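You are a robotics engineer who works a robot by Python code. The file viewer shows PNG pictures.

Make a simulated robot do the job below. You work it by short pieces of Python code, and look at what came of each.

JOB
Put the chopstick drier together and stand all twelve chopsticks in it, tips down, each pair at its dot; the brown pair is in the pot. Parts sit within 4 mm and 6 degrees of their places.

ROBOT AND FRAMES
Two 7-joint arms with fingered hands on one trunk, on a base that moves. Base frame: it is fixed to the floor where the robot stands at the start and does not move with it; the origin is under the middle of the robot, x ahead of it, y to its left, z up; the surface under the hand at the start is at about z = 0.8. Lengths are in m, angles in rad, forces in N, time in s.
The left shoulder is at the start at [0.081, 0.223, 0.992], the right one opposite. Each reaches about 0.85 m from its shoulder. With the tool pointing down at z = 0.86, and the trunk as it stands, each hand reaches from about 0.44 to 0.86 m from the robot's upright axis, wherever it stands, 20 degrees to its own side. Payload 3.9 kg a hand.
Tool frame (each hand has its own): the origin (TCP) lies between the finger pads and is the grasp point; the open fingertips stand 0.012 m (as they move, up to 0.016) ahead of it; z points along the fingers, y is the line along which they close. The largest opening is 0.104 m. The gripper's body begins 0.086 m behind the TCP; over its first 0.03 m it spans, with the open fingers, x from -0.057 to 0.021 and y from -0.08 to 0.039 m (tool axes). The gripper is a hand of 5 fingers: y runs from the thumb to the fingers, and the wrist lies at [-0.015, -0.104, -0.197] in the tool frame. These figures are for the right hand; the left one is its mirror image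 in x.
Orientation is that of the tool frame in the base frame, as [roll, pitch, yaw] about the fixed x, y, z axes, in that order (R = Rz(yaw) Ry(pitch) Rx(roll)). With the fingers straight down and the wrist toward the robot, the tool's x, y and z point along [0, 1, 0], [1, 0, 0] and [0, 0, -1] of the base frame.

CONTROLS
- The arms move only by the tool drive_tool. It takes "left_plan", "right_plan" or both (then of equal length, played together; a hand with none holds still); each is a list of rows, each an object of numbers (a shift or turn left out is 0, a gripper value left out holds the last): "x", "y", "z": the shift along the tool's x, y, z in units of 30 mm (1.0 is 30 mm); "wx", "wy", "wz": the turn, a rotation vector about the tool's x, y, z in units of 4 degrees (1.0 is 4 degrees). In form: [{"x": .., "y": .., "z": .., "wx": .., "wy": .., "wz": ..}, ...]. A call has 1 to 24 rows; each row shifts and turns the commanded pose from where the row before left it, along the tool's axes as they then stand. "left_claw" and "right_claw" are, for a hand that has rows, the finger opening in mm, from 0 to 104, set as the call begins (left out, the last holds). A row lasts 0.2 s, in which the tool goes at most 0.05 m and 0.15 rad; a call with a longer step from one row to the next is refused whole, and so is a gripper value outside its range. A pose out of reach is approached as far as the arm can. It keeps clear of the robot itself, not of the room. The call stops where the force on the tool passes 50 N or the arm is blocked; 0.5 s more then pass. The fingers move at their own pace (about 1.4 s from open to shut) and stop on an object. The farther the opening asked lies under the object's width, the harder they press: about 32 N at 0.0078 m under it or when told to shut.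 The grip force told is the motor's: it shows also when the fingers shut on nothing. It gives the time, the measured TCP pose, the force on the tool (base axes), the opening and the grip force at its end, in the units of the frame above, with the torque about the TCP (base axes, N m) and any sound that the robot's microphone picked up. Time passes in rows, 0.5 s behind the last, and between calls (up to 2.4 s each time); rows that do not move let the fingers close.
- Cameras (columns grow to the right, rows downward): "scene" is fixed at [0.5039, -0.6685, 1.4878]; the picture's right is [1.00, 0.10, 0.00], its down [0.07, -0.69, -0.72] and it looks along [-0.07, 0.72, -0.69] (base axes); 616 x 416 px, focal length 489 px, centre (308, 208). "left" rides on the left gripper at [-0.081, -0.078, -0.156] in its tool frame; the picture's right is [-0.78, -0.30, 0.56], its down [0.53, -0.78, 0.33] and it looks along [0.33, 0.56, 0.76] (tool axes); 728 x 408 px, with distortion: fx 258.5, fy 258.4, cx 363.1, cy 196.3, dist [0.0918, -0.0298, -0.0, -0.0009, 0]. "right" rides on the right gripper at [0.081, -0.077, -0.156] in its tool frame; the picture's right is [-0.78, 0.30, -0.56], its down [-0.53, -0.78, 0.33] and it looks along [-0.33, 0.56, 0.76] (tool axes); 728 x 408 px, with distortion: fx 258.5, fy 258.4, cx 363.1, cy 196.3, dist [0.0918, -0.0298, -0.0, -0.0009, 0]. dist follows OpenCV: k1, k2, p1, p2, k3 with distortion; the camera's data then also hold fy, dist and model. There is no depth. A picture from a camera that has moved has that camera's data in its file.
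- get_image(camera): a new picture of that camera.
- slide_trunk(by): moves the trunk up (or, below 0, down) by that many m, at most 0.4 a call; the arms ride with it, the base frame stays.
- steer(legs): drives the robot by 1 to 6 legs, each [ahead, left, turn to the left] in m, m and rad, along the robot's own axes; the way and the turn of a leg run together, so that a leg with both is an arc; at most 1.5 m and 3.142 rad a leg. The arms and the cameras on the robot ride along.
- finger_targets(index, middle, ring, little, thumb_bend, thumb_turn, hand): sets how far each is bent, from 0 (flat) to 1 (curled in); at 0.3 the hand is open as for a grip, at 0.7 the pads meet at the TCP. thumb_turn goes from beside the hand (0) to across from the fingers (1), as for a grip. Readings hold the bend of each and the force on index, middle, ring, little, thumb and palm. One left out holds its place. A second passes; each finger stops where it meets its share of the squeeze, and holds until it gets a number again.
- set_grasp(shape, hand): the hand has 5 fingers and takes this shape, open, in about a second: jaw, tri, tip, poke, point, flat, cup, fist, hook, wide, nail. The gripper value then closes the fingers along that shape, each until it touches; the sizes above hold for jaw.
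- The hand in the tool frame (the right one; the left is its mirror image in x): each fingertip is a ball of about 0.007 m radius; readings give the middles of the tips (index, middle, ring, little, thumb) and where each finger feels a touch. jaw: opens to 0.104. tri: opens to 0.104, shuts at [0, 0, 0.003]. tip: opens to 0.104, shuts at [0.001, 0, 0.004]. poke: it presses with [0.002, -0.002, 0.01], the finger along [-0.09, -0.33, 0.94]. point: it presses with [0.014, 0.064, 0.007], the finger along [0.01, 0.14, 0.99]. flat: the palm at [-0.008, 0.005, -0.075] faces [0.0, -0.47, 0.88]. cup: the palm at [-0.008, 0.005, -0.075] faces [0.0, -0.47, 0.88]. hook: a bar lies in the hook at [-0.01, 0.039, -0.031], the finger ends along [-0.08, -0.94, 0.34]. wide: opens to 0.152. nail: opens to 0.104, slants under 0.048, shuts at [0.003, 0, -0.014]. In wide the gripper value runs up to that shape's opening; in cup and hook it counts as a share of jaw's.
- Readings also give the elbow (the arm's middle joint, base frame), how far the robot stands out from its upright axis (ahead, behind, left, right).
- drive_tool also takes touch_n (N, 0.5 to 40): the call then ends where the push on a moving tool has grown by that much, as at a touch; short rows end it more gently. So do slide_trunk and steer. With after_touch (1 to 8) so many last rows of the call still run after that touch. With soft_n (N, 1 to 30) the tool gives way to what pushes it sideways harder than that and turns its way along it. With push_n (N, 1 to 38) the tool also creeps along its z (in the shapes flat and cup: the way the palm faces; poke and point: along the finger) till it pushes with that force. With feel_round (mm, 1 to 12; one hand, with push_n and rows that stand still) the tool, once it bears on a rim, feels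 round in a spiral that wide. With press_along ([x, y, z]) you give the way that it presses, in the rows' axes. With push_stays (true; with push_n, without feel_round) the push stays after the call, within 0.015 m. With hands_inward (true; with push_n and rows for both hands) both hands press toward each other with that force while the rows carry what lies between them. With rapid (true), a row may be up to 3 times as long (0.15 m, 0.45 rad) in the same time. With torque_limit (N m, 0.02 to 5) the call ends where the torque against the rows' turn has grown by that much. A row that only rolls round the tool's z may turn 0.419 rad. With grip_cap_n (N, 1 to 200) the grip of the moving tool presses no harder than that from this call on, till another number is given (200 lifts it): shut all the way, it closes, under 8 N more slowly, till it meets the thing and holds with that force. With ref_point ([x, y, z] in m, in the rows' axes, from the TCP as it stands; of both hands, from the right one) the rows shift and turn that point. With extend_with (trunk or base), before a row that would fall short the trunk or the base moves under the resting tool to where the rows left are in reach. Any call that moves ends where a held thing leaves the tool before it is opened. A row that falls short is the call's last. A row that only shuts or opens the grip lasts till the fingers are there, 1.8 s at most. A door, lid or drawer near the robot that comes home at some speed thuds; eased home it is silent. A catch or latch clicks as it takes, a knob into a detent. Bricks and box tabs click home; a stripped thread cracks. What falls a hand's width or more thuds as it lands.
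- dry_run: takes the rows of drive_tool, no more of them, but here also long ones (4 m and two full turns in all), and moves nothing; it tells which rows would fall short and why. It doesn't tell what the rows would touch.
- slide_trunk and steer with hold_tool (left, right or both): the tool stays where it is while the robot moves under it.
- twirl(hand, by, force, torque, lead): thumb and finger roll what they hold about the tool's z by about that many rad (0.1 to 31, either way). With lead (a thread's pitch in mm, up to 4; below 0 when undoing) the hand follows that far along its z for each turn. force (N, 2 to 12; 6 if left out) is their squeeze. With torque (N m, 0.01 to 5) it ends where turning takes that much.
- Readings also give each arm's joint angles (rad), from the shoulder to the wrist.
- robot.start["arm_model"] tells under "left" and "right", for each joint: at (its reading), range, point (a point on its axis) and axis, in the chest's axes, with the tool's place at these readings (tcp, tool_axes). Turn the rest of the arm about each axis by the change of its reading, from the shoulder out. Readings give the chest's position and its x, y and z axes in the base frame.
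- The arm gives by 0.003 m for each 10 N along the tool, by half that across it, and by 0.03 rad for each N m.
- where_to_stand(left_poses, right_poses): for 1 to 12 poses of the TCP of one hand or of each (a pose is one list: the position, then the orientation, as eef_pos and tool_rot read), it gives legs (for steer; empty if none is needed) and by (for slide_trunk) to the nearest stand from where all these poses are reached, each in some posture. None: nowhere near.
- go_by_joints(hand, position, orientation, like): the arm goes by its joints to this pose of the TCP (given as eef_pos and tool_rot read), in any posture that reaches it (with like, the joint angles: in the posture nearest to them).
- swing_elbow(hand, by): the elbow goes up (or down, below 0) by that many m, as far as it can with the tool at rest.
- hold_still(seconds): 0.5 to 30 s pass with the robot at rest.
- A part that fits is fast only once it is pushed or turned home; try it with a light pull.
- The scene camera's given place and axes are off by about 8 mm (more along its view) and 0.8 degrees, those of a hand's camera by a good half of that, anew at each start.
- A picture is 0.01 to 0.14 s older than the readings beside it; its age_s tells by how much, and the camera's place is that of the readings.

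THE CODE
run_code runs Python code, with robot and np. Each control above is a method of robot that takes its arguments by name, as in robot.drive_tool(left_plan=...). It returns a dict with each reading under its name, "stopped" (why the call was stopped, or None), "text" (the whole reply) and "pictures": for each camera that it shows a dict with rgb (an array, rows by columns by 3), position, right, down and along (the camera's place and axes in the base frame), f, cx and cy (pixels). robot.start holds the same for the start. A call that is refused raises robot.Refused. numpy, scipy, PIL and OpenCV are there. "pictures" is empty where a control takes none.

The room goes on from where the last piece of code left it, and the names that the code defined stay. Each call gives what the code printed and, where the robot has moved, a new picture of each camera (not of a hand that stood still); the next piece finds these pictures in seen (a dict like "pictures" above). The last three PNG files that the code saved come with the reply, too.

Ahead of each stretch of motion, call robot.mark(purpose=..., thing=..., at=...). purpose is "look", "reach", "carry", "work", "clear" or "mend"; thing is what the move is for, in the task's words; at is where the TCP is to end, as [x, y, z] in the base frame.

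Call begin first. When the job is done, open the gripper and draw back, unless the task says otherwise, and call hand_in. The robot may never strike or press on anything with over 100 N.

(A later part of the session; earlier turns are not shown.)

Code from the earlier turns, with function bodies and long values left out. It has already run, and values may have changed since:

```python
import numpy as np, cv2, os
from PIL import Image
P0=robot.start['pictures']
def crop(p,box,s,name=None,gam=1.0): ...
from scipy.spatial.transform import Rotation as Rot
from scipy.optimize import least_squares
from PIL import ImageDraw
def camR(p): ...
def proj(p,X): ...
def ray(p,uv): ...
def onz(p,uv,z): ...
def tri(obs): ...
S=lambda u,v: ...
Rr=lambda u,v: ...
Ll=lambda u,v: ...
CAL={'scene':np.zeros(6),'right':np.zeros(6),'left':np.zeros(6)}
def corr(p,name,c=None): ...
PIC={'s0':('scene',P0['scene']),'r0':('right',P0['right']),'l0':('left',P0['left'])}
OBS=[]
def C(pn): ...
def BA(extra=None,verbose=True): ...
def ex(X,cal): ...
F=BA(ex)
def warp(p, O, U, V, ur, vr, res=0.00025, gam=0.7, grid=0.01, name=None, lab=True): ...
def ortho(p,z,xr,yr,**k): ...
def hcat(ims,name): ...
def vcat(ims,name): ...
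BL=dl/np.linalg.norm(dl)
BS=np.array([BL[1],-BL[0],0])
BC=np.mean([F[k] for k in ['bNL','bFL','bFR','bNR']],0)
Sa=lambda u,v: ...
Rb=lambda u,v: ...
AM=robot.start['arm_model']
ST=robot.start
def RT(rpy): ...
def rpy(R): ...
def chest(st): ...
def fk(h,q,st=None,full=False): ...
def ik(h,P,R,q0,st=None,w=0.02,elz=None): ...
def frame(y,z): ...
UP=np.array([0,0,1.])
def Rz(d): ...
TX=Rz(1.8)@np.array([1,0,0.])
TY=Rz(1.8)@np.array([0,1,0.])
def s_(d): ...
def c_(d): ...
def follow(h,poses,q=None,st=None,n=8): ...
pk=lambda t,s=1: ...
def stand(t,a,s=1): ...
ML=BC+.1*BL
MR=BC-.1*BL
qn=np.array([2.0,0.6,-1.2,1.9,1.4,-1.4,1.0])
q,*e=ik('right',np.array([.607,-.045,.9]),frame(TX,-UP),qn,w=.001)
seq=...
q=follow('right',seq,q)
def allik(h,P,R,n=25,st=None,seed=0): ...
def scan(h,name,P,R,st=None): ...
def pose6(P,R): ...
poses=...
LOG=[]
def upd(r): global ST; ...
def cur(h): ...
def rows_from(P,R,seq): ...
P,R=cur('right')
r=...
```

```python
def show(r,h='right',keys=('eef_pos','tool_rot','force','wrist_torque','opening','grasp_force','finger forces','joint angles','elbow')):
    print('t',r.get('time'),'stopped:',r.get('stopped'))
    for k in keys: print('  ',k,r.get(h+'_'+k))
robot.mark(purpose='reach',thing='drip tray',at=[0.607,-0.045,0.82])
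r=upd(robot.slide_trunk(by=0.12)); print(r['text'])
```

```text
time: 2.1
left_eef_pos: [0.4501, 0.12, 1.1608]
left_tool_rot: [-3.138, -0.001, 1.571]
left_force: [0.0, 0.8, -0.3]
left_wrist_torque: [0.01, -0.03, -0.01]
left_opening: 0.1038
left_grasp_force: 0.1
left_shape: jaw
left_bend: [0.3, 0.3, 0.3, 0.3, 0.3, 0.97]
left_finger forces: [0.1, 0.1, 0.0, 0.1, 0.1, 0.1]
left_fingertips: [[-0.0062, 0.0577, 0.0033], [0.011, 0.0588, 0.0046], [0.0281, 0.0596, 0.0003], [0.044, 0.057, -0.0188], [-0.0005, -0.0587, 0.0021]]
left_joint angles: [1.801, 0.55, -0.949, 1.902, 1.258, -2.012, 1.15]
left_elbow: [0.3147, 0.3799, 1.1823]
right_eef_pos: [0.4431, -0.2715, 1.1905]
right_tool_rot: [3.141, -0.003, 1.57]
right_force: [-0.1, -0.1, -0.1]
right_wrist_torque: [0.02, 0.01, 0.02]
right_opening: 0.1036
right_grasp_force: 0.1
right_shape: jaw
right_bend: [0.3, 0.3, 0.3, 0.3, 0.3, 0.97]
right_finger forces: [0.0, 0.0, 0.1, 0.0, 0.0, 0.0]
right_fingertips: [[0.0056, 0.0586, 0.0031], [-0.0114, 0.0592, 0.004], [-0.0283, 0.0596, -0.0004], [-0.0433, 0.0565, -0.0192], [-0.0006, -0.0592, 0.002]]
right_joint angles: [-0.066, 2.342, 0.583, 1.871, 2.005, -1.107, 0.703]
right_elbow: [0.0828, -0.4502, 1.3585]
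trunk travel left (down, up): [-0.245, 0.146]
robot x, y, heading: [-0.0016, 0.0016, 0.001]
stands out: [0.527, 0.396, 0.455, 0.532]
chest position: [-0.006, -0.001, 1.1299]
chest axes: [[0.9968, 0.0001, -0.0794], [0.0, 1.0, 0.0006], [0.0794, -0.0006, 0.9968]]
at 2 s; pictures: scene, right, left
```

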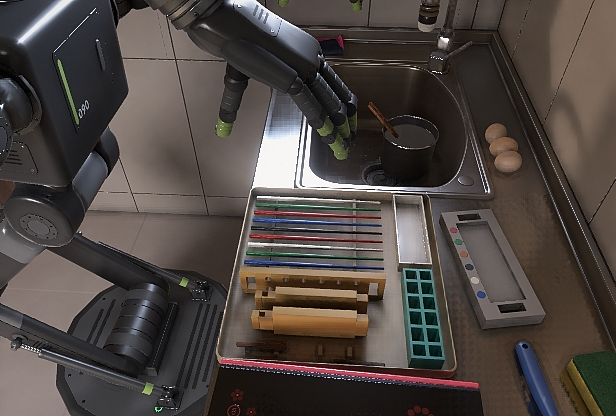

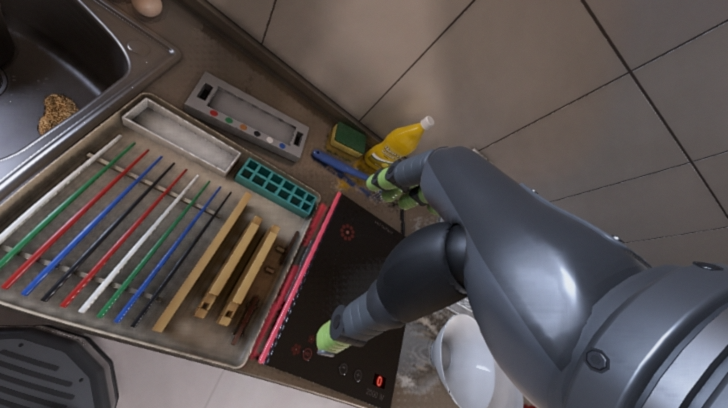

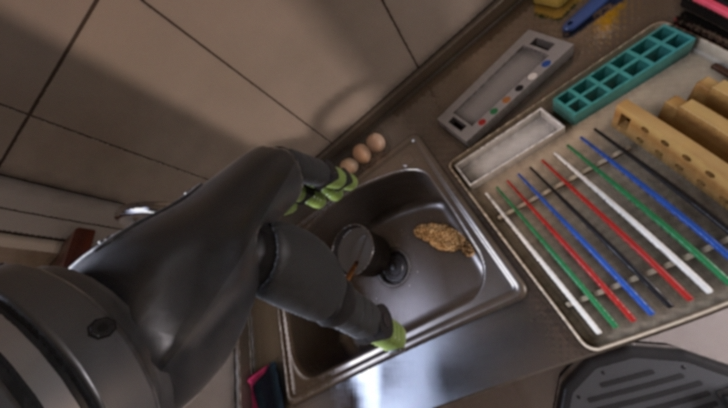

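```python
NP={'s':1,'r':1,'l':1}
PST={}
def keep(names=('scene','right','left'),src=None):
    out=[]
    for n in names:
        p=(src or seen).get(n)
        if p is None: continue
        k='%s%d'%(n[0],NP[n[0]]); NP[n[0]]+=1; PIC[k]=(n,p); PST[k]={a:b for a,b in ST.items() if a!='pictures'}; out.append(k)
    print('kept',out); return out
def snap(names=('scene','right','left')):
    src={}
    for n in names:
        r=robot.get_image(camera=n); src[n]=r['pictures'][n]
    return keep(names,src)
keep()
robot.mark(purpose='reach',thing='drip tray',at=[0.607,-0.045,0.82])
r=upd(robot.steer(legs=[[0.06,0,0]])); print(r['text'])
```

```text
kept ['s1', 'r1', 'l1']
time: 3.8
left_eef_pos: [0.5089, 0.1201, 1.1608]
left_tool_rot: [-3.139, -0.001, 1.569]
left_force: [-0.9, 0.7, 1.0]
left_wrist_torque: [-0.01, -0.03, -0.01]
left_opening: 0.1038
left_grasp_force: 0.1
left_shape: jaw
left_bend: [0.3, 0.3, 0.3, 0.3, 0.3, 0.97]
left_finger forces: [0.1, 0.1, 0.0, 0.1, 0.0, 0.0]
left_fingertips: [[-0.0062, 0.0577, 0.0033], [0.011, 0.0588, 0.0046], [0.0281, 0.0596, 0.0003], [0.044, 0.057, -0.0188], [-0.0005, -0.0587, 0.0021]]
left_joint angles: [1.803, 0.55, -0.949, 1.904, 1.26, -2.014, 1.152]
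left_elbow: [0.3734, 0.3794, 1.1813]
right_eef_pos: [0.501, -0.2709, 1.1932]
right_tool_rot: [3.141, -0.001, 1.57]
right_force: [0.0, -0.9, -0.6]
right_wrist_torque: [0.0, 0.0, 0.0]
right_opening: 0.1036
right_grasp_force: 0.1
right_shape: jaw
right_bend: [0.3, 0.3, 0.3, 0.3, 0.3, 0.97]
right_finger forces: [0.0, 0.1, 0.1, 0.0, 0.1, 0.0]
right_fingertips: [[0.0056, 0.0586, 0.0031], [-0.0114, 0.0592, 0.004], [-0.0283, 0.0596, -0.0004], [-0.0433, 0.0565, -0.0192], [-0.0006, -0.0592, 0.002]]
right_joint angles: [-0.066, 2.344, 0.585, 1.869, 2.007, -1.108, 0.703]
right_elbow: [0.1424, -0.4461, 1.3596]
trunk travel left (down, up): [-0.245, 0.146]
robot x, y, heading: [0.0579, -0.0031, 0.004]
stands out: [0.525, 0.396, 0.455, 0.531]
chest position: [0.053, -0.0013, 1.1294]
chest axes: [[0.9969, 0.0, -0.0787], [0.0, 1.0, 0.0006], [0.0787, -0.0006, 0.9969]]
at 4 s; pictures: scene, right, left
```

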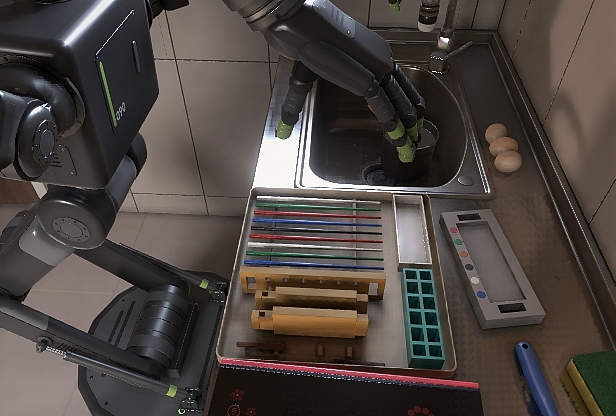

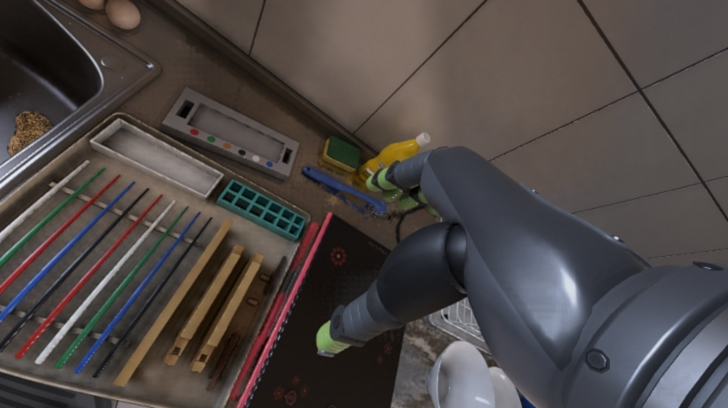

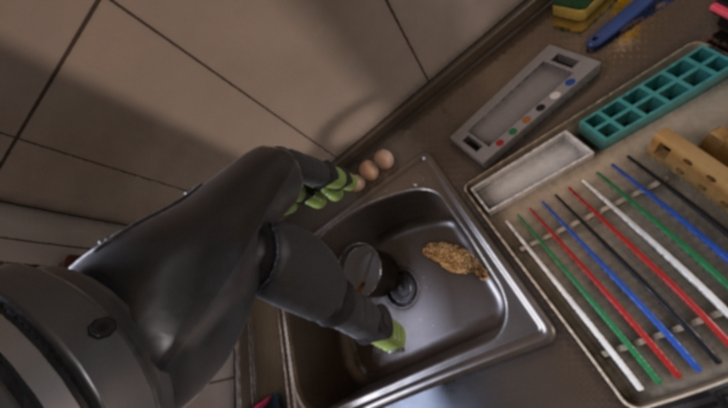

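```python
keep()
robot.mark(purpose='reach',thing='drip tray',at=[0.607,-0.045,0.82])
r=upd(robot.set_grasp(shape='tri',hand='right')); print(r['right_fingertips'],r['right_bend'],r['right_opening'])
Pt=np.array([.605,-.047,.95]); Rt=frame(TX,-UP)
q,*e=ik('right',Pt,Rt,np.array([1.7,0.5,-1.3,1.7,1.2,-1.4,1.2]),w=.001,elz=1.08); print(q,e)
r=upd(robot.go_by_joints(hand='right',position=Pt.tolist(),orientation=rpy(Rt).tolist(),like=q.tolist())); print(r['text'])
```

```text
kept ['s2', 'r2', 'l2']
[[0.0083, 0.058, 0.003], [-0.0092, 0.0594, 0.0031], [-0.025, -0.008, -0.0506], [-0.0364, -0.0089, -0.0554], [-0.0006, -0.0592, 0.002]] [0.31, 0.3, 0.92, 0.92, 0.3, 0.97] 0.1023
[ 1.4774  0.423  -1.2874  1.7272  0.8418 -1.5621  1.166 ] [np.float64(7.493677961067597e-09), np.float64(1.1542433983521643e-07), array([ 0.3941, -0.3407,  1.08  ]), array([ 0.5011, -0.0653,  1.1472])]
time: 9.5
left_eef_pos: [0.5083, 0.1209, 1.1606]
left_tool_rot: [-3.139, 0.001, 1.571]
left_force: [0.0, -0.7, -0.1]
left_wrist_torque: [-0.01, -0.02, 0.0]
left_opening: 0.1038
left_grasp_force: 0.1
left_shape: jaw
left_bend: [0.3, 0.3, 0.3, 0.3, 0.3, 0.97]
left_finger forces: [0.0, 0.1, 0.0, 0.1, 0.0, 0.0]
left_fingertips: [[-0.0062, 0.0577, 0.0033], [0.011, 0.0588, 0.0046], [0.0281, 0.0596, 0.0003], [0.044, 0.057, -0.0188], [-0.0005, -0.0587, 0.0021]]
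left_joint angles: [1.805, 0.55, -0.949, 1.906, 1.262, -2.014, 1.154]
left_elbow: [0.3734, 0.3794, 1.1813]
right_eef_pos: [0.6043, -0.0474, 0.9493]
right_tool_rot: [-3.137, 0.001, 1.604]
right_force: [0.4, 0.3, -0.3]
right_wrist_torque: [-0.01, -0.02, -0.01]
right_opening: 0.1023
right_grasp_force: 0.0
right_shape: tri
right_bend: [0.31, 0.3, 0.95, 0.96, 0.3, 0.97]
right_finger forces: [0.1, 0.0, 0.1, 0.0, 0.1, 0.1]
right_fingertips: [[0.0083, 0.058, 0.003], [-0.0092, 0.0594, 0.0031], [-0.0248, -0.0064, -0.0552], [-0.0364, -0.008, -0.0605], [-0.0006, -0.0605, 0.0022]]
right_joint angles: [1.438, 0.415, -1.232, 1.74, 0.813, -1.599, 1.141]
right_elbow: [0.3934, -0.3378, 1.069]
trunk travel left (down, up): [-0.245, 0.146]
robot x, y, heading: [0.0577, -0.0031, 0.004]
stands out: [0.622, 0.395, 0.456, 0.407]
chest position: [0.0542, 0.001, 1.13]
chest axes: [[0.9968, 0.0, -0.0802], [0.0, 1.0, -0.0003], [0.0802, 0.0003, 0.9968]]
at 10 s; pictures: scene, right
```

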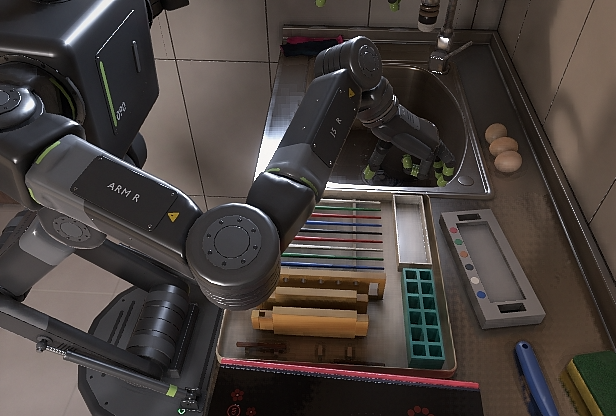

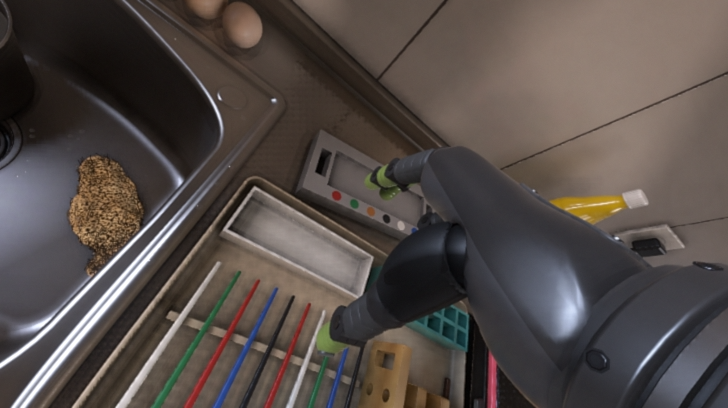

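```python
keep(('scene','right'))
def over(pn,box,s,pts=None,segs=None,gam=.65,name=None,p=None):
    p=p or C(pn); im=crop(p,box,s,None,gam).convert('RGBA'); ov=Image.new('RGBA',im.size,(0,0,0,0)); d=ImageDraw.Draw(ov)
    T=lambda X:(proj(p,X)-np.array(box[:2]))*s
    for k,X in (pts or {}).items():
        u,v=T(X)[0]; d.line([u-4,v,u+4,v],fill=(255,0,255,255)); d.line([u,v-4,u,v+4],fill=(255,0,255,255))
    for a,b in (segs or []):
        L=T(np.linspace(a,b,12)); d.line([tuple(x) for x in L],fill=(0,255,255,170))
    step=10 if s>=5 else 20
    for u in range((box[0]//step+1)*step,box[2],step): d.line([(u-box[0])*s,0,(u-box[0])*s,6],fill=(255,255,0,255)); d.text(((u-box[0])*s+2,6),str(u),fill=(255,255,0,255))
    for v in range((box[1]//step+1)*step,box[3],step): d.line([0,(v-box[1])*s,6,(v-box[1])*s],fill=(255,255,0,255)); d.text((8,(v-box[1])*s-5),str(v),fill=(255,255,0,255))
    im=Image.alpha_composite(im,ov).convert('RGB')
    if name: im.save(name)
    return im
def find_dot(pn,X,rad=.007):
    p=C(pn); c=np.array(X,float)
    for it in range(3):
        g=np.arange(-.0095,.0096,.0005); uu,vv=np.meshgrid(g,g); W=c+uu.reshape(-1,1)*BS+vv.reshape(-1,1)*BL
        uv=proj(p,W).astype(np.float32)-.5
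        H,Wd=p['rgb'].shape[:2]
        if uv.min()<1 or uv[:,0].max()>Wd-2 or uv[:,1].max()>H-2: return None
        a=cv2.remap(np.asarray(p['rgb']).astype(np.float32),uv[None,:,0],uv[None,:,1],cv2.INTER_LINEAR)[0]
        rr=np.hypot(uu,vv).ravel(); bg=np.median(a[(np.abs(vv.ravel())>.0085)&(np.abs(uu.ravel())<.005)],0); fg=np.median(a[rr<.003],0)
        w=np.clip((a-bg)@(fg-bg)/((fg-bg)@(fg-bg)+1e-6),0,1); w=np.clip((w-.25)*2,0,1)*(rr<.009)
        if w.sum()<10: return None
        c=(W*w[:,None]).sum(0)/w.sum()
    return proj(p,c)[0],c-X,w.sum()*.25
DN=['dred','dgreen','dbrown','dblack','dwhite','dblue']
for pn in ['s0','r0','l0','r1','l1','r2','l2','r3']:
    print(pn,[ (np.round(o[1][:2]*1000,1).tolist(),int(o[2])) if o else None for o in [find_dot(pn,F[k]) for k in DN]])
over('r3',(190,110,440,340),5,pts=F,name='a.png');
```

```text
kept ['s3', 'r3']
s0 [([0.0, -1.2], 160), ([-0.1, -1.0], 173), ([0.2, -1.1], 164), ([0.1, -0.8], 160), ([-0.2, -0.5], 155), ([-0.0, -1.0], 157)]
r0 [([-0.4, -0.6], 142), ([-0.6, -0.3], 143), ([-0.2, -0.5], 140), ([-0.5, -0.4], 136), ([-0.5, -0.4], 155), ([-0.5, -0.7], 144)]
l0 [([0.5, -0.1], 128), ([0.1, 0.2], 132), ([0.4, -0.2], 141), ([-0.1, 0.4], 130), ([-0.4, -0.2], 152), None]
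r1 [([0.3, 0.9], 141), ([-0.1, 1.2], 142), ([0.4, 1.1], 149), ([-0.0, 1.0], 134), ([-0.5, 1.1], 154), ([-0.6, 0.3], 139)]
l1 [([0.3, 2.8], 129), ([-0.1, 3.1], 137), ([0.3, 2.7], 141), ([-0.4, 2.9], 122), ([-0.9, 2.8], 145), ([-0.6, 2.9], 138)]
r2 [([-1.9, 1.6], 137), ([-2.0, 1.6], 144), ([-1.9, 1.4], 138), ([-2.2, 1.4], 136), ([-2.1, 1.4], 149), ([-1.8, 1.0], 135)]
l2 [([-1.5, 1.3], 126), ([-1.8, 1.5], 132), ([-1.6, 1.1], 141), ([-2.0, 1.4], 125), ([-2.4, 1.2], 151), ([-2.2, 1.1], 134)]
r3 [([-0.6, -3.5], 142), ([-0.6, -3.3], 141), ([-0.4, -3.8], 138), ([-0.4, -3.6], 142), ([-0.4, -4.3], 160), ([-2.9, -6.0], 189)]
at 10 s; pictures: a.png
```

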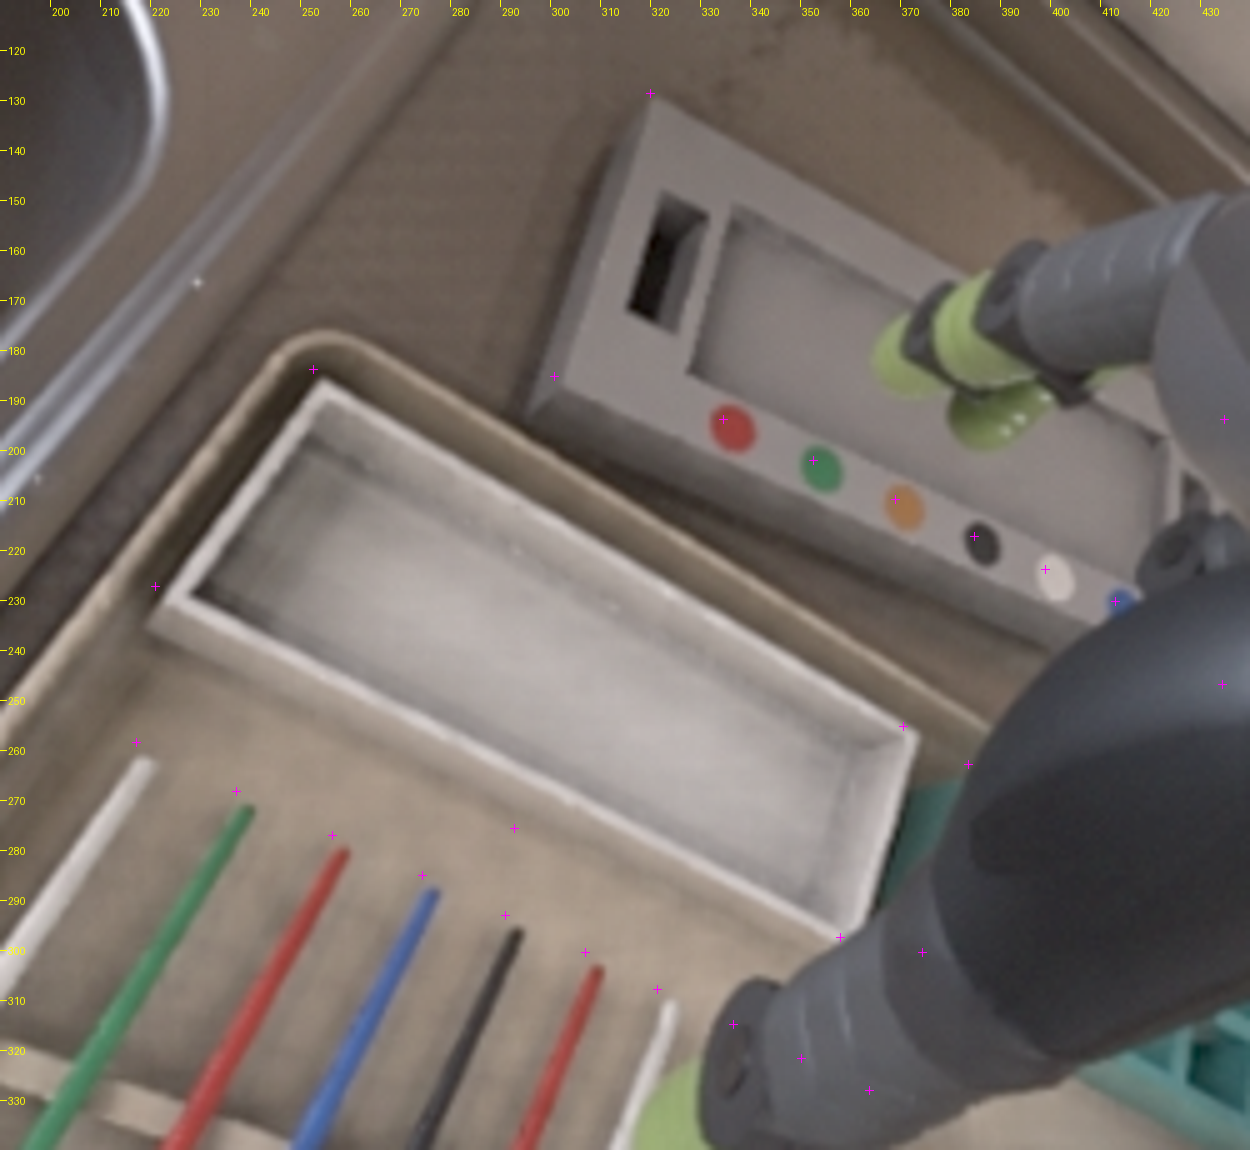

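```python
OBS[:]=[o for o in OBS if o[0] not in DN]
for pn in ['s0','r0','l0','r1','l1','r2','l2','r3']:
    for k in DN:
        if pn=='r3' and k=='dblue': continue
        o=find_dot(pn,F[k])
        if o: OBS.append((k,pn,o[0],0.2))
def addobs(pn,box,s,d,sig=.5):
    for k,(u,v) in d.items(): OBS.append((k,pn,np.array([box[0]+u/s,box[1]+v/s]),sig))
addobs('r3',(190,110),5,dict(tNL=(163,598),tFL=(323,378),tFR=(919,735),bFL=(655,97),bNL=(558,387),tip0=(147,760),tip1=(248,806),tip2=(343,848),tip3=(434,888),tip4=(518,928),tip5=(599,965),tip6=(671,1001)))
DP={}
def corr2(pn,c=None,d=None):
    n,p=PIC[pn]; q=corr(p,n,c); d=DP.get(pn) if d is None else d
    if d is not None and n!='scene':
        R0=camR(p); tcp=np.array(p['position'])+R0@TCPC[n]
        Rd=Rot.from_rotvec(d[:3]).as_matrix()
        q['position']=tcp+Rd@(q['position']-tcp)+d[3:]
        for k in ('right','down','along'): q[k]=Rd@q[k]
    return q
TCPC={h:camR(P0[h]).T@(np.array(robot.start[h+'_eef_pos'])-P0[h]['position']) for h in ('left','right')}
print(TCPC)
def C(pn): return corr2(pn)
from scipy.sparse import lil_matrix
def BA(extra=None,verbose=1):
    names=sorted(set(o[0] for o in OBS)); names=[n for n in names if sum(o[0]==n for o in OBS)>1]
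    X0=[tri([(C(o[1]),o[2]) for o in OBS if o[0]==n])[0] for n in names]
    idx={n:i for i,n in enumerate(names)}
    cn=['scene','right','left']
    sig={'scene':np.r_[[np.radians(.7)]*3,.006,.006,.01],'right':np.r_[[np.radians(.4)]*3,.003,.003,.005],'left':np.r_[[np.radians(.4)]*3,.003,.003,.005]}
    pns=sorted(set(o[1] for o in OBS)); hp=[p for p in pns if PIC[p][0]!='scene']; n0=18+6*len(hp)
    grp={pn:[o for o in OBS if o[1]==pn and o[0] in idx] for pn in pns}
    sd=np.r_[[.0015]*3,[.0007]*3]
    def f(x):
        cal={n:x[6*i:6*i+6] for i,n in enumerate(cn)}; dp={p:x[18+6*i:24+6*i] for i,p in enumerate(hp)}; X=x[n0:].reshape(-1,3); r=[]
        for pn in pns:
            g=grp[pn]
            if not g: continue
            q=corr2(pn,cal[PIC[pn][0]],dp.get(pn))
            r.append(((proj(q,X[[idx[o[0]] for o in g]])-np.array([o[2] for o in g]))/np.array([o[3] for o in g])[:,None]).ravel())
        for n in cn: r.append(cal[n]/sig[n])
        for p in hp: r.append(dp[p]/sd)
        if extra: r.append(np.array(extra({n:X[i] for n,i in idx.items()},cal)))
        return np.concatenate(r)
    x0=np.r_[np.concatenate([CAL[n] for n in cn]),np.concatenate([DP.get(p,np.zeros(6)) for p in hp]),np.ravel(X0)]
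    r=least_squares(f,x0,loss='soft_l1',f_scale=2,x_scale=0.01,max_nfev=25)
    for i,n in enumerate(cn): CAL[n]=r.x[6*i:6*i+6].copy()
    for i,p in enumerate(hp): DP[p]=r.x[18+6*i:24+6*i].copy()
    F={n:r.x[n0:].reshape(-1,3)[i] for n,i in idx.items()}
    cov=np.linalg.inv(r.jac.T@r.jac); sdv=np.sqrt(np.diag(cov))
    if verbose:
        for i,n in enumerate(cn): print(n,np.degrees(CAL[n][:3]),CAL[n][3:]*1000,'sd',np.degrees(sdv[6*i:6*i+3]).round(2),(sdv[6*i+3:6*i+6]*1000).round(1))
        for p in hp: print(p,(DP[p]*1000).round(1))
        for n in names: print(n,F[n],(sdv[n0+3*idx[n]:n0+3*idx[n]+3]*1000).round(1),'maxres %.1f'%max(np.abs(proj(C(o[1]),F[n])[0]-o[2]).max() for o in OBS if o[0]==n))
    return F
F=BA(ex)
```

```text
{'left': array([0.0011, 0.0348, 0.1889]), 'right': array([-0.0017,  0.0346,  0.187 ])}
scene [-0.9313  0.2002 -0.1526] [-4.5089  3.6515 11.7356] sd [0.2  0.21 0.22] [3.7 3.6 3.4]
right [0.1294 0.0917 0.1095] [-0.5229  0.3184  0.0159] sd [0.2  0.15 0.15] [2.4 2.3 3. ]
left [-0.2779  0.1716  0.0552] [-1.33   -2.0323 -1.087 ] sd [0.2  0.21 0.2 ] [2.4 2.4 3.1]
l0 [ 0.6  0.2 -0.   0.1  0.5  0.3]
l1 [-1.1  0.5 -0.6 -0.3 -0.6 -0.1]
l2 [ 0.3 -0.3  0.7  0.3  0.1 -0.1]
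r0 [ 1.1 -0.4  1.1  0.   0.3  0.4]
r1 [-0.7  0.7  0.3 -0.3 -0.2 -0.2]
r2 [-0.9 -0.3 -0.8  0.3 -0.5 -0.2]
r3 [ 0.5 -0.2 -0.6 -0.1  0.3 -0. ]
bFL [0.7811 0.0141 0.8294] [3.2 2.7 3.3] maxres 0.6
bFR [ 0.8274 -0.2098  0.8303] [3.4 2.8 3.3] maxres 0.1
bNL [ 0.6879 -0.0046  0.8293] [3.  2.6 3.2] maxres 0.8
bNR [ 0.7323 -0.2318  0.8305] [3.2 2.7 3.3] maxres 0.3
dblack [ 0.7222 -0.1299  0.8303] [3.1 2.6 3.2] maxres 0.1
dblue [ 0.7334 -0.1847  0.8304] [3.1 2.6 3.2] maxres 0.2
dbrown [ 0.717  -0.1024  0.8303] [3.  2.6 3.2] maxres 0.1
dgreen [ 0.7113 -0.0749  0.8304] [3.  2.6 3.2] maxres 0.1
dred [ 0.7056 -0.0476  0.8304] [3.  2.6 3.2] maxres 0.2
dwhite [ 0.7273 -0.157   0.8305] [3.1 2.6 3.2] maxres 0.1
end0 [0.3378 0.0151 0.817 ] [2.8 2.5 3.4] maxres 0.3
end1 [ 0.3386 -0.0054  0.8166] [2.8 2.5 3.4] maxres 0.2
end2 [ 0.3392 -0.0257  0.8166] [2.8 2.5 3.4] maxres 0.2
end3 [ 0.3397 -0.0458  0.8165] [2.8 2.5 3.4] maxres 0.2
end4 [ 0.3407 -0.0657  0.8168] [2.8 2.5 3.3] maxres 0.2
end5 [ 0.3411 -0.0858  0.8169] [2.8 2.5 3.4] maxres 0.2
end6 [ 0.3415 -0.1058  0.8169] [2.8 2.5 3.4] maxres 0.1
end7 [ 0.3424 -0.1262  0.8172] [2.8 2.5 3.4] maxres 0.3
end8 [ 0.3429 -0.1463  0.8172] [2.8 2.5 3.4] maxres 0.3
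gFL [ 0.6575 -0.1469  0.8368] [3.  2.6 3.2] maxres 0.5
gFR [ 0.6624 -0.3067  0.8379] [3.2 2.7 3.3] maxres 0.6
gNL [ 0.6097 -0.1491  0.8372] [3.  2.6 3.2] maxres 1.5
gNR [ 0.6148 -0.3086  0.8367] [3.1 2.7 3.2] maxres 0.4
plFR [ 0.5775 -0.1905  0.8648] [2.9 2.5 3.1] maxres 0.8
plNR [ 0.3495 -0.2001  0.8645] [2.8 2.5 3.2] maxres 0.4
tFL [0.656  0.0386 0.8295] [3.  2.5 3.2] maxres 0.5
tFR [ 0.6603 -0.1292  0.8299] [3.  2.6 3.2] maxres 0.6
tNL [0.6005 0.0368 0.8294] [2.9 2.5 3.2] maxres 0.7
tNR [ 0.6057 -0.1311  0.8297] [3.  2.5 3.2] maxres 0.7
tip0 [0.5764 0.0219 0.8194] [2.9 2.5 3.2] maxres 0.3
tip1 [0.5768 0.0018 0.8193] [2.9 2.5 3.2] maxres 0.2
tip2 [ 0.5775 -0.0183  0.8191] [2.9 2.5 3.2] maxres 0.2
tip3 [ 0.5783 -0.0383  0.8192] [2.9 2.5 3.2] maxres 0.2
tip4 [ 0.5787 -0.0582  0.8192] [2.9 2.5 3.2] maxres 0.3
tip5 [ 0.5796 -0.0782  0.8193] [2.9 2.5 3.2] maxres 0.2
tip6 [ 0.5798 -0.0973  0.8192] [2.9 2.5 3.2] maxres 0.3
tip7 [ 0.5805 -0.118   0.8191] [2.9 2.5 3.2] maxres 0.2
tip8 [ 0.5812 -0.1378  0.8189] [3.  2.5 3.2] maxres 0.1
tip9 [ 0.582  -0.1577  0.8194] [3.  2.6 3.2] maxres 0.2
at 10 s; pictures: none, as the robot has not moved
```

```python
def tips_w(st,h='right'):
    return np.array(st[h+'_eef_pos'])+np.array(st[h+'_fingertips'])@RT(st[h+'_tool_rot']).T
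def circ(p,X,r):
    v=X-p['position']; v/=np.linalg.norm(v); a=np.cross(v,[0,0,1.]); a/=np.linalg.norm(a); b=np.cross(v,a)
    th=np.linspace(0,2*np.pi,17); pts=X+r*(np.outer(np.cos(th),a)+np.outer(np.sin(th),b)); return list(zip(pts[:-1],pts[1:]))
def tipsegs(p,st,h='right',which=(0,1,4)):
    T=tips_w(st,h); return sum([circ(p,T[i],.007) for i in which],[])
p=corr(PIC['r3'][1],'right')
a=over('r3',(350,150,420,215),9,segs=tipsegs(p,PST['r3']),p=p); b=over('r3',(300,300,370,365),9,segs=tipsegs(p,PST['r3']),p=p)
hcat([a,b],'a.png')
over('s3',(345,110,470,200),9,segs=tipsegs(C('s3'),PST['s3'],which=range(5)),name='b.png')
over('s2',(265,70,440,175),8,segs=tipsegs(C('s2'),PST['s2'],which=range(5)),name='c.png');
```

```text
at 10 s; pictures: a.png, b.png, c.png
```

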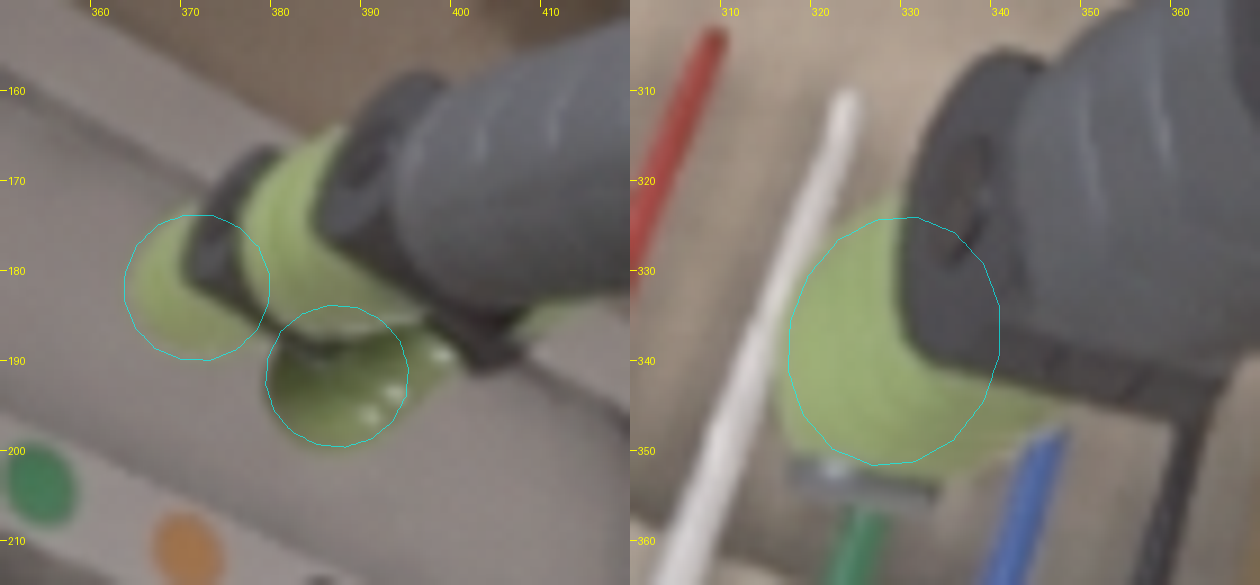

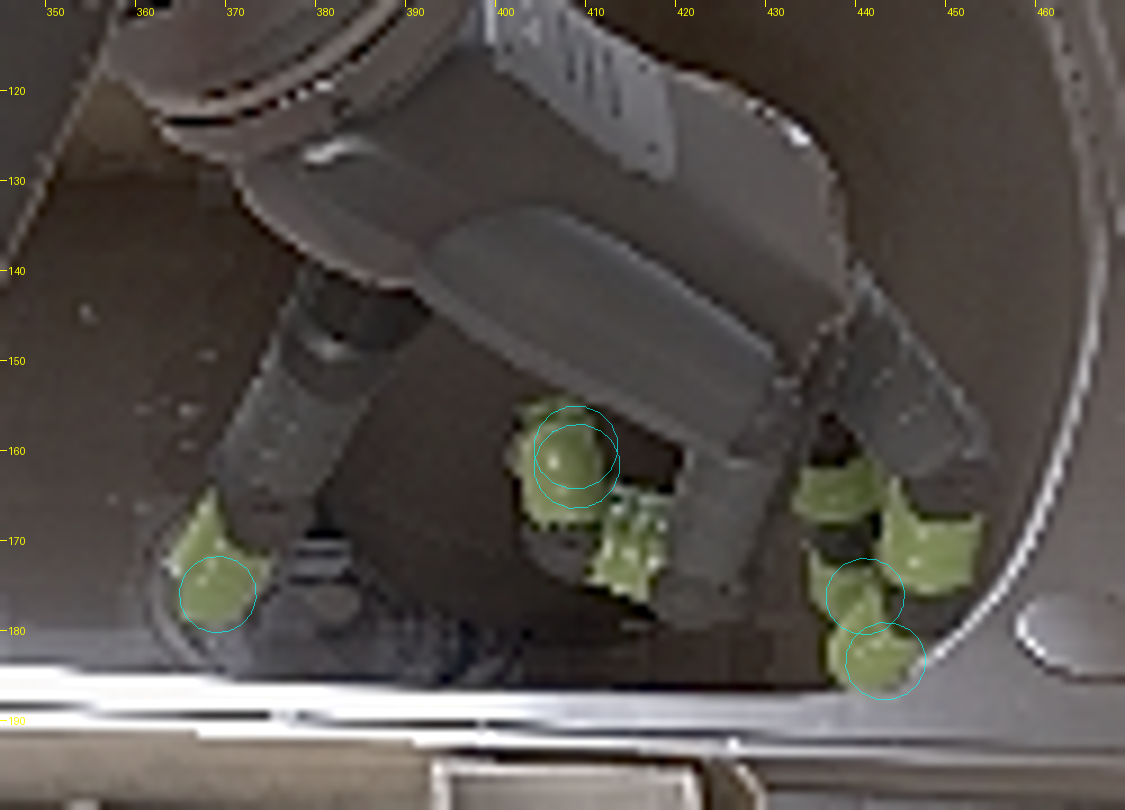

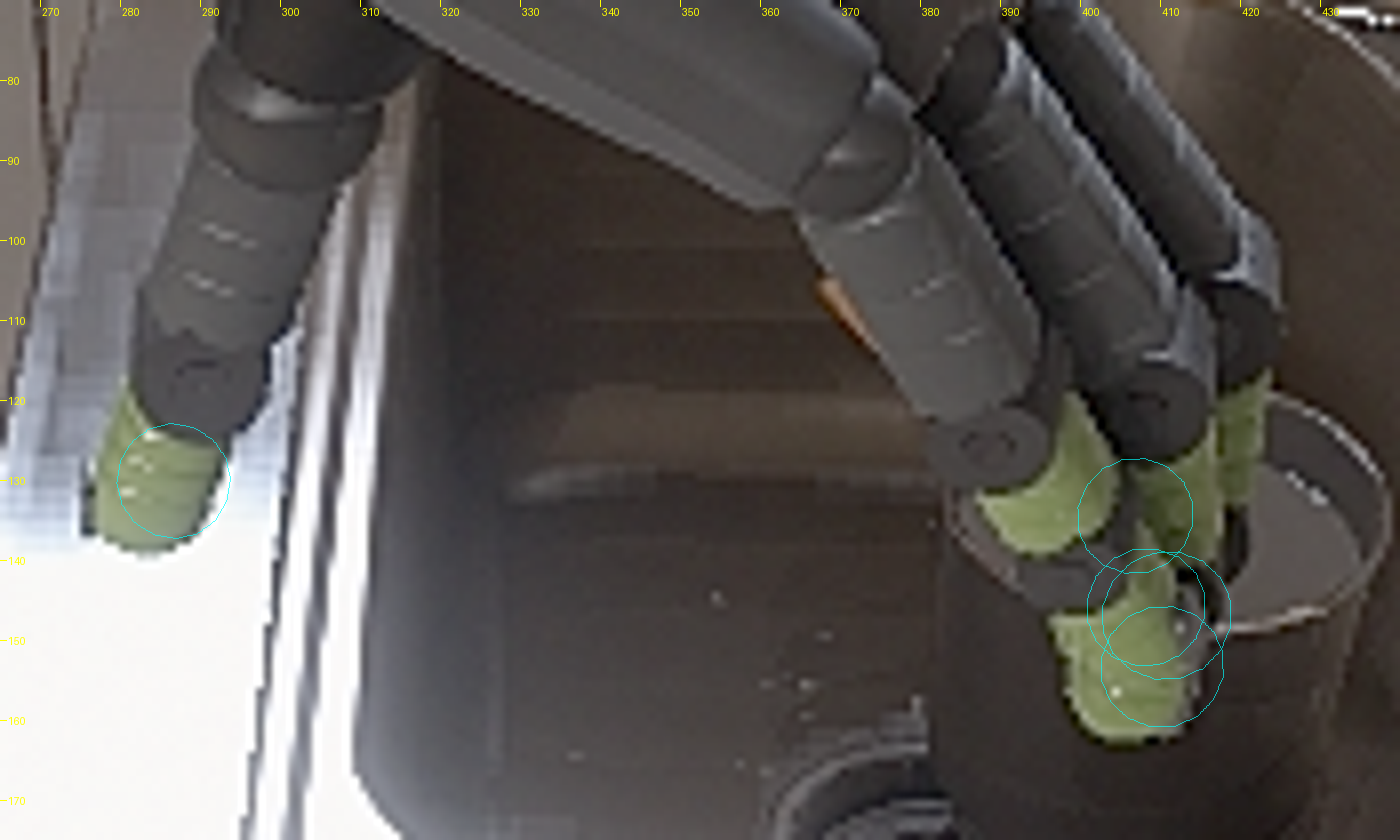

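```python
KN=[]  # known points: (picture, X, uv, sigma)
T=tips_w(PST['s3']); KN+=[('s3',T[4],(368.7,175.9),1.),('s3',T[1],(441.8,182.6),1.)]
T=tips_w(PST['s2']); KN+=[('s2',T[4],(283.6,132),1.5),('s2',T[2],(406,155.8),1.5)]
T=tips_w(PST['r3']); KN+=[('r3',T[0],(372.5,180.8),1.2),('r3',T[1],(387,192.2),1.2),('r3',T[4],(328.5,339),1.5)]
def ex2(X,cal):
    r=list(ex(X,cal))
    for pn,W,uv,s in KN:
        n,p=PIC[pn]; r+=list((proj(corr(p,n,cal[n]),W)[0]-uv)/s)
    return r
F=BA(ex2)
```

```text
scene [-1.1107  0.0139 -0.0176] [-0.5632  1.1729 10.2827] sd [0.16 0.15 0.19] [1.9 1.9 2.1]
right [0.1679 0.1346 0.0881] [-0.424   0.1852  0.9321] sd [0.18 0.14 0.14] [0.7 0.9 1.1]
left [-0.3248  0.1654  0.0058] [-1.1469 -3.0285 -0.6493] sd [0.18 0.2  0.19] [1.7 1.7 1.5]
l0 [0.6 0.3 0.  0.1 0.4 0.2]
l1 [-1.1  0.5 -0.6 -0.3 -0.6 -0.1]
l2 [ 0.4 -0.4  0.7  0.3  0.1 -0.1]
r0 [ 0.9 -0.2  0.6  0.1  0.4  0.6]
r1 [-0.7  0.6  0.3 -0.2 -0.2 -0.2]
r2 [-0.8 -0.5 -0.8  0.4 -0.5 -0.1]
r3 [ 0.6 -0.2 -0.2  0.1  0.4 -0. ]
bFL [0.7826 0.0138 0.8286] [1.5 1.2 1.6] maxres 0.7
bFR [ 0.829  -0.2103  0.8296] [1.7 1.4 1.6] maxres 0.1
bNL [ 0.6892 -0.0049  0.8285] [1.2 1.1 1.5] maxres 0.8
bNR [ 0.7338 -0.2322  0.8298] [1.4 1.2 1.6] maxres 0.4
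dblack [ 0.7236 -0.1303  0.8297] [1.1 1.  1.3] maxres 0.1
dblue [ 0.7349 -0.1851  0.8297] [1.2 1.  1.4] maxres 0.2
dbrown [ 0.7183 -0.1028  0.8296] [1.1 1.  1.3] maxres 0.1
dgreen [ 0.7127 -0.0753  0.8297] [1.1 1.  1.3] maxres 0.1
dred [ 0.7069 -0.0479  0.8297] [1.1 1.  1.4] maxres 0.2
dwhite [ 0.7287 -0.1574  0.8298] [1.1 1.  1.3] maxres 0.1
end0 [0.3387 0.0144 0.8174] [1.1 1.3 1.8] maxres 0.3
end1 [ 0.3395 -0.006   0.817 ] [1.1 1.3 1.8] maxres 0.2
end2 [ 0.3402 -0.0263  0.817 ] [1.1 1.3 1.8] maxres 0.2
end3 [ 0.3407 -0.0464  0.8169] [1.1 1.2 1.8] maxres 0.2
end4 [ 0.3417 -0.0663  0.8171] [1.  1.2 1.7] maxres 0.3
end5 [ 0.3421 -0.0865  0.8173] [1.  1.2 1.8] maxres 0.3
end6 [ 0.3425 -0.1065  0.8174] [1.  1.2 1.8] maxres 0.1
end7 [ 0.3434 -0.1268  0.8177] [1.  1.2 1.8] maxres 0.4
end8 [ 0.3439 -0.1469  0.8177] [1.  1.2 1.8] maxres 0.3
gFL [ 0.6588 -0.1473  0.8363] [1.2 1.  1.4] maxres 0.5
gFR [ 0.6639 -0.3072  0.8376] [1.4 1.2 1.6] maxres 0.5
gNL [ 0.6109 -0.1496  0.8369] [1.1 1.  1.4] maxres 1.6
gNR [ 0.6162 -0.3091  0.8363] [1.3 1.1 1.5] maxres 0.2
plFR [ 0.5786 -0.1909  0.8647] [1.1 0.9 1.3] maxres 1.1
plNR [ 0.3505 -0.2005  0.8648] [1.  1.1 1.5] maxres 0.4
tFL [0.6572 0.0383 0.8288] [1.2 1.1 1.5] maxres 0.5
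tFR [ 0.6616 -0.1296  0.8293] [1.1 1.  1.4] maxres 0.6
tNL [0.6016 0.0364 0.8288] [1.  1.1 1.5] maxres 0.7
tNR [ 0.6069 -0.1316  0.8292] [1.1 1.  1.5] maxres 0.6
tip0 [0.5775 0.0215 0.8188] [1.  1.  1.5] maxres 0.3
tip1 [0.5778 0.0014 0.8187] [1.  1.  1.5] maxres 0.2
tip2 [ 0.5786 -0.0187  0.8185] [1.  1.  1.4] maxres 0.2
tip3 [ 0.5794 -0.0387  0.8187] [1.  1.  1.4] maxres 0.2
tip4 [ 0.5799 -0.0586  0.8187] [1.  0.9 1.4] maxres 0.3
tip5 [ 0.5807 -0.0786  0.8188] [1.  0.9 1.4] maxres 0.2
tip6 [ 0.581  -0.0978  0.8187] [1.  0.9 1.4] maxres 0.3
tip7 [ 0.5816 -0.1184  0.8187] [1.  0.9 1.4] maxres 0.2
tip8 [ 0.5823 -0.1383  0.8185] [1.  0.9 1.4] maxres 0.1
tip9 [ 0.5831 -0.1582  0.8189] [1.2 1.  1.5] maxres 0.2
at 10 s; pictures: none, as the robot has not moved
```

```python
dots=np.array([F[k] for k in DN]); dl=np.polyfit(np.arange(6),dots,1)[0]*-1; dl[2]=0; print(np.linalg.norm(dl)); BL=dl/np.linalg.norm(dl); BS=np.array([BL[1],-BL[0],0])
BC=dots.mean(0)+.0385*BS; BC[2]=.8293; print(BC,np.degrees(np.arctan2(BS[1],BS[0])))
hcat([warp(C(n),BC,BS,BL,(-.06,.06),(-.13,.13)) for n in ['s0','r0','r3']],'a.png')
tc=np.mean([F[k] for k in ['tNL','tFL','tFR','tNR']],0); print(tc)
hcat([warp(C(n),tc,TX,TY,(-.06,.05),(-.1,.1)) for n in ['s0','r0','r3']],'b.png')
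# side views: near face of drip tray, end face of base, far wall of recess
ims=[warp(C('r0'),tc-.0278*TX,-TY,UP,(-.1,.1),(-.035,.01),res=.0002,grid=.005),
     warp(C('s0'),BC-.116*BL,BS,UP,(-.06,.06),(-.035,.01),res=.0002,grid=.005),
     warp(C('r0'),BC+.0295*BS,-BL,UP,(-.1,.1),(-.02,.01),res=.0002,grid=.005),
     warp(C('s0'),BC+.0862*BL,BS,UP,(-.06,.06),(-.02,.01),res=.0002,grid=.005),
     warp(C('s0'),(F['gNR']+F['gFR'])/2,TX,UP,(-.06,.06),(-.035,.01),res=.0002,grid=.005)]
vcat(ims,'c.png')
```

```text
0.027975743446560522
[ 0.7586 -0.1089  0.8293] 11.373901412646935
[ 0.6318 -0.0466  0.829 ]
at 10 s; pictures: a.png, b.png, c.png
```

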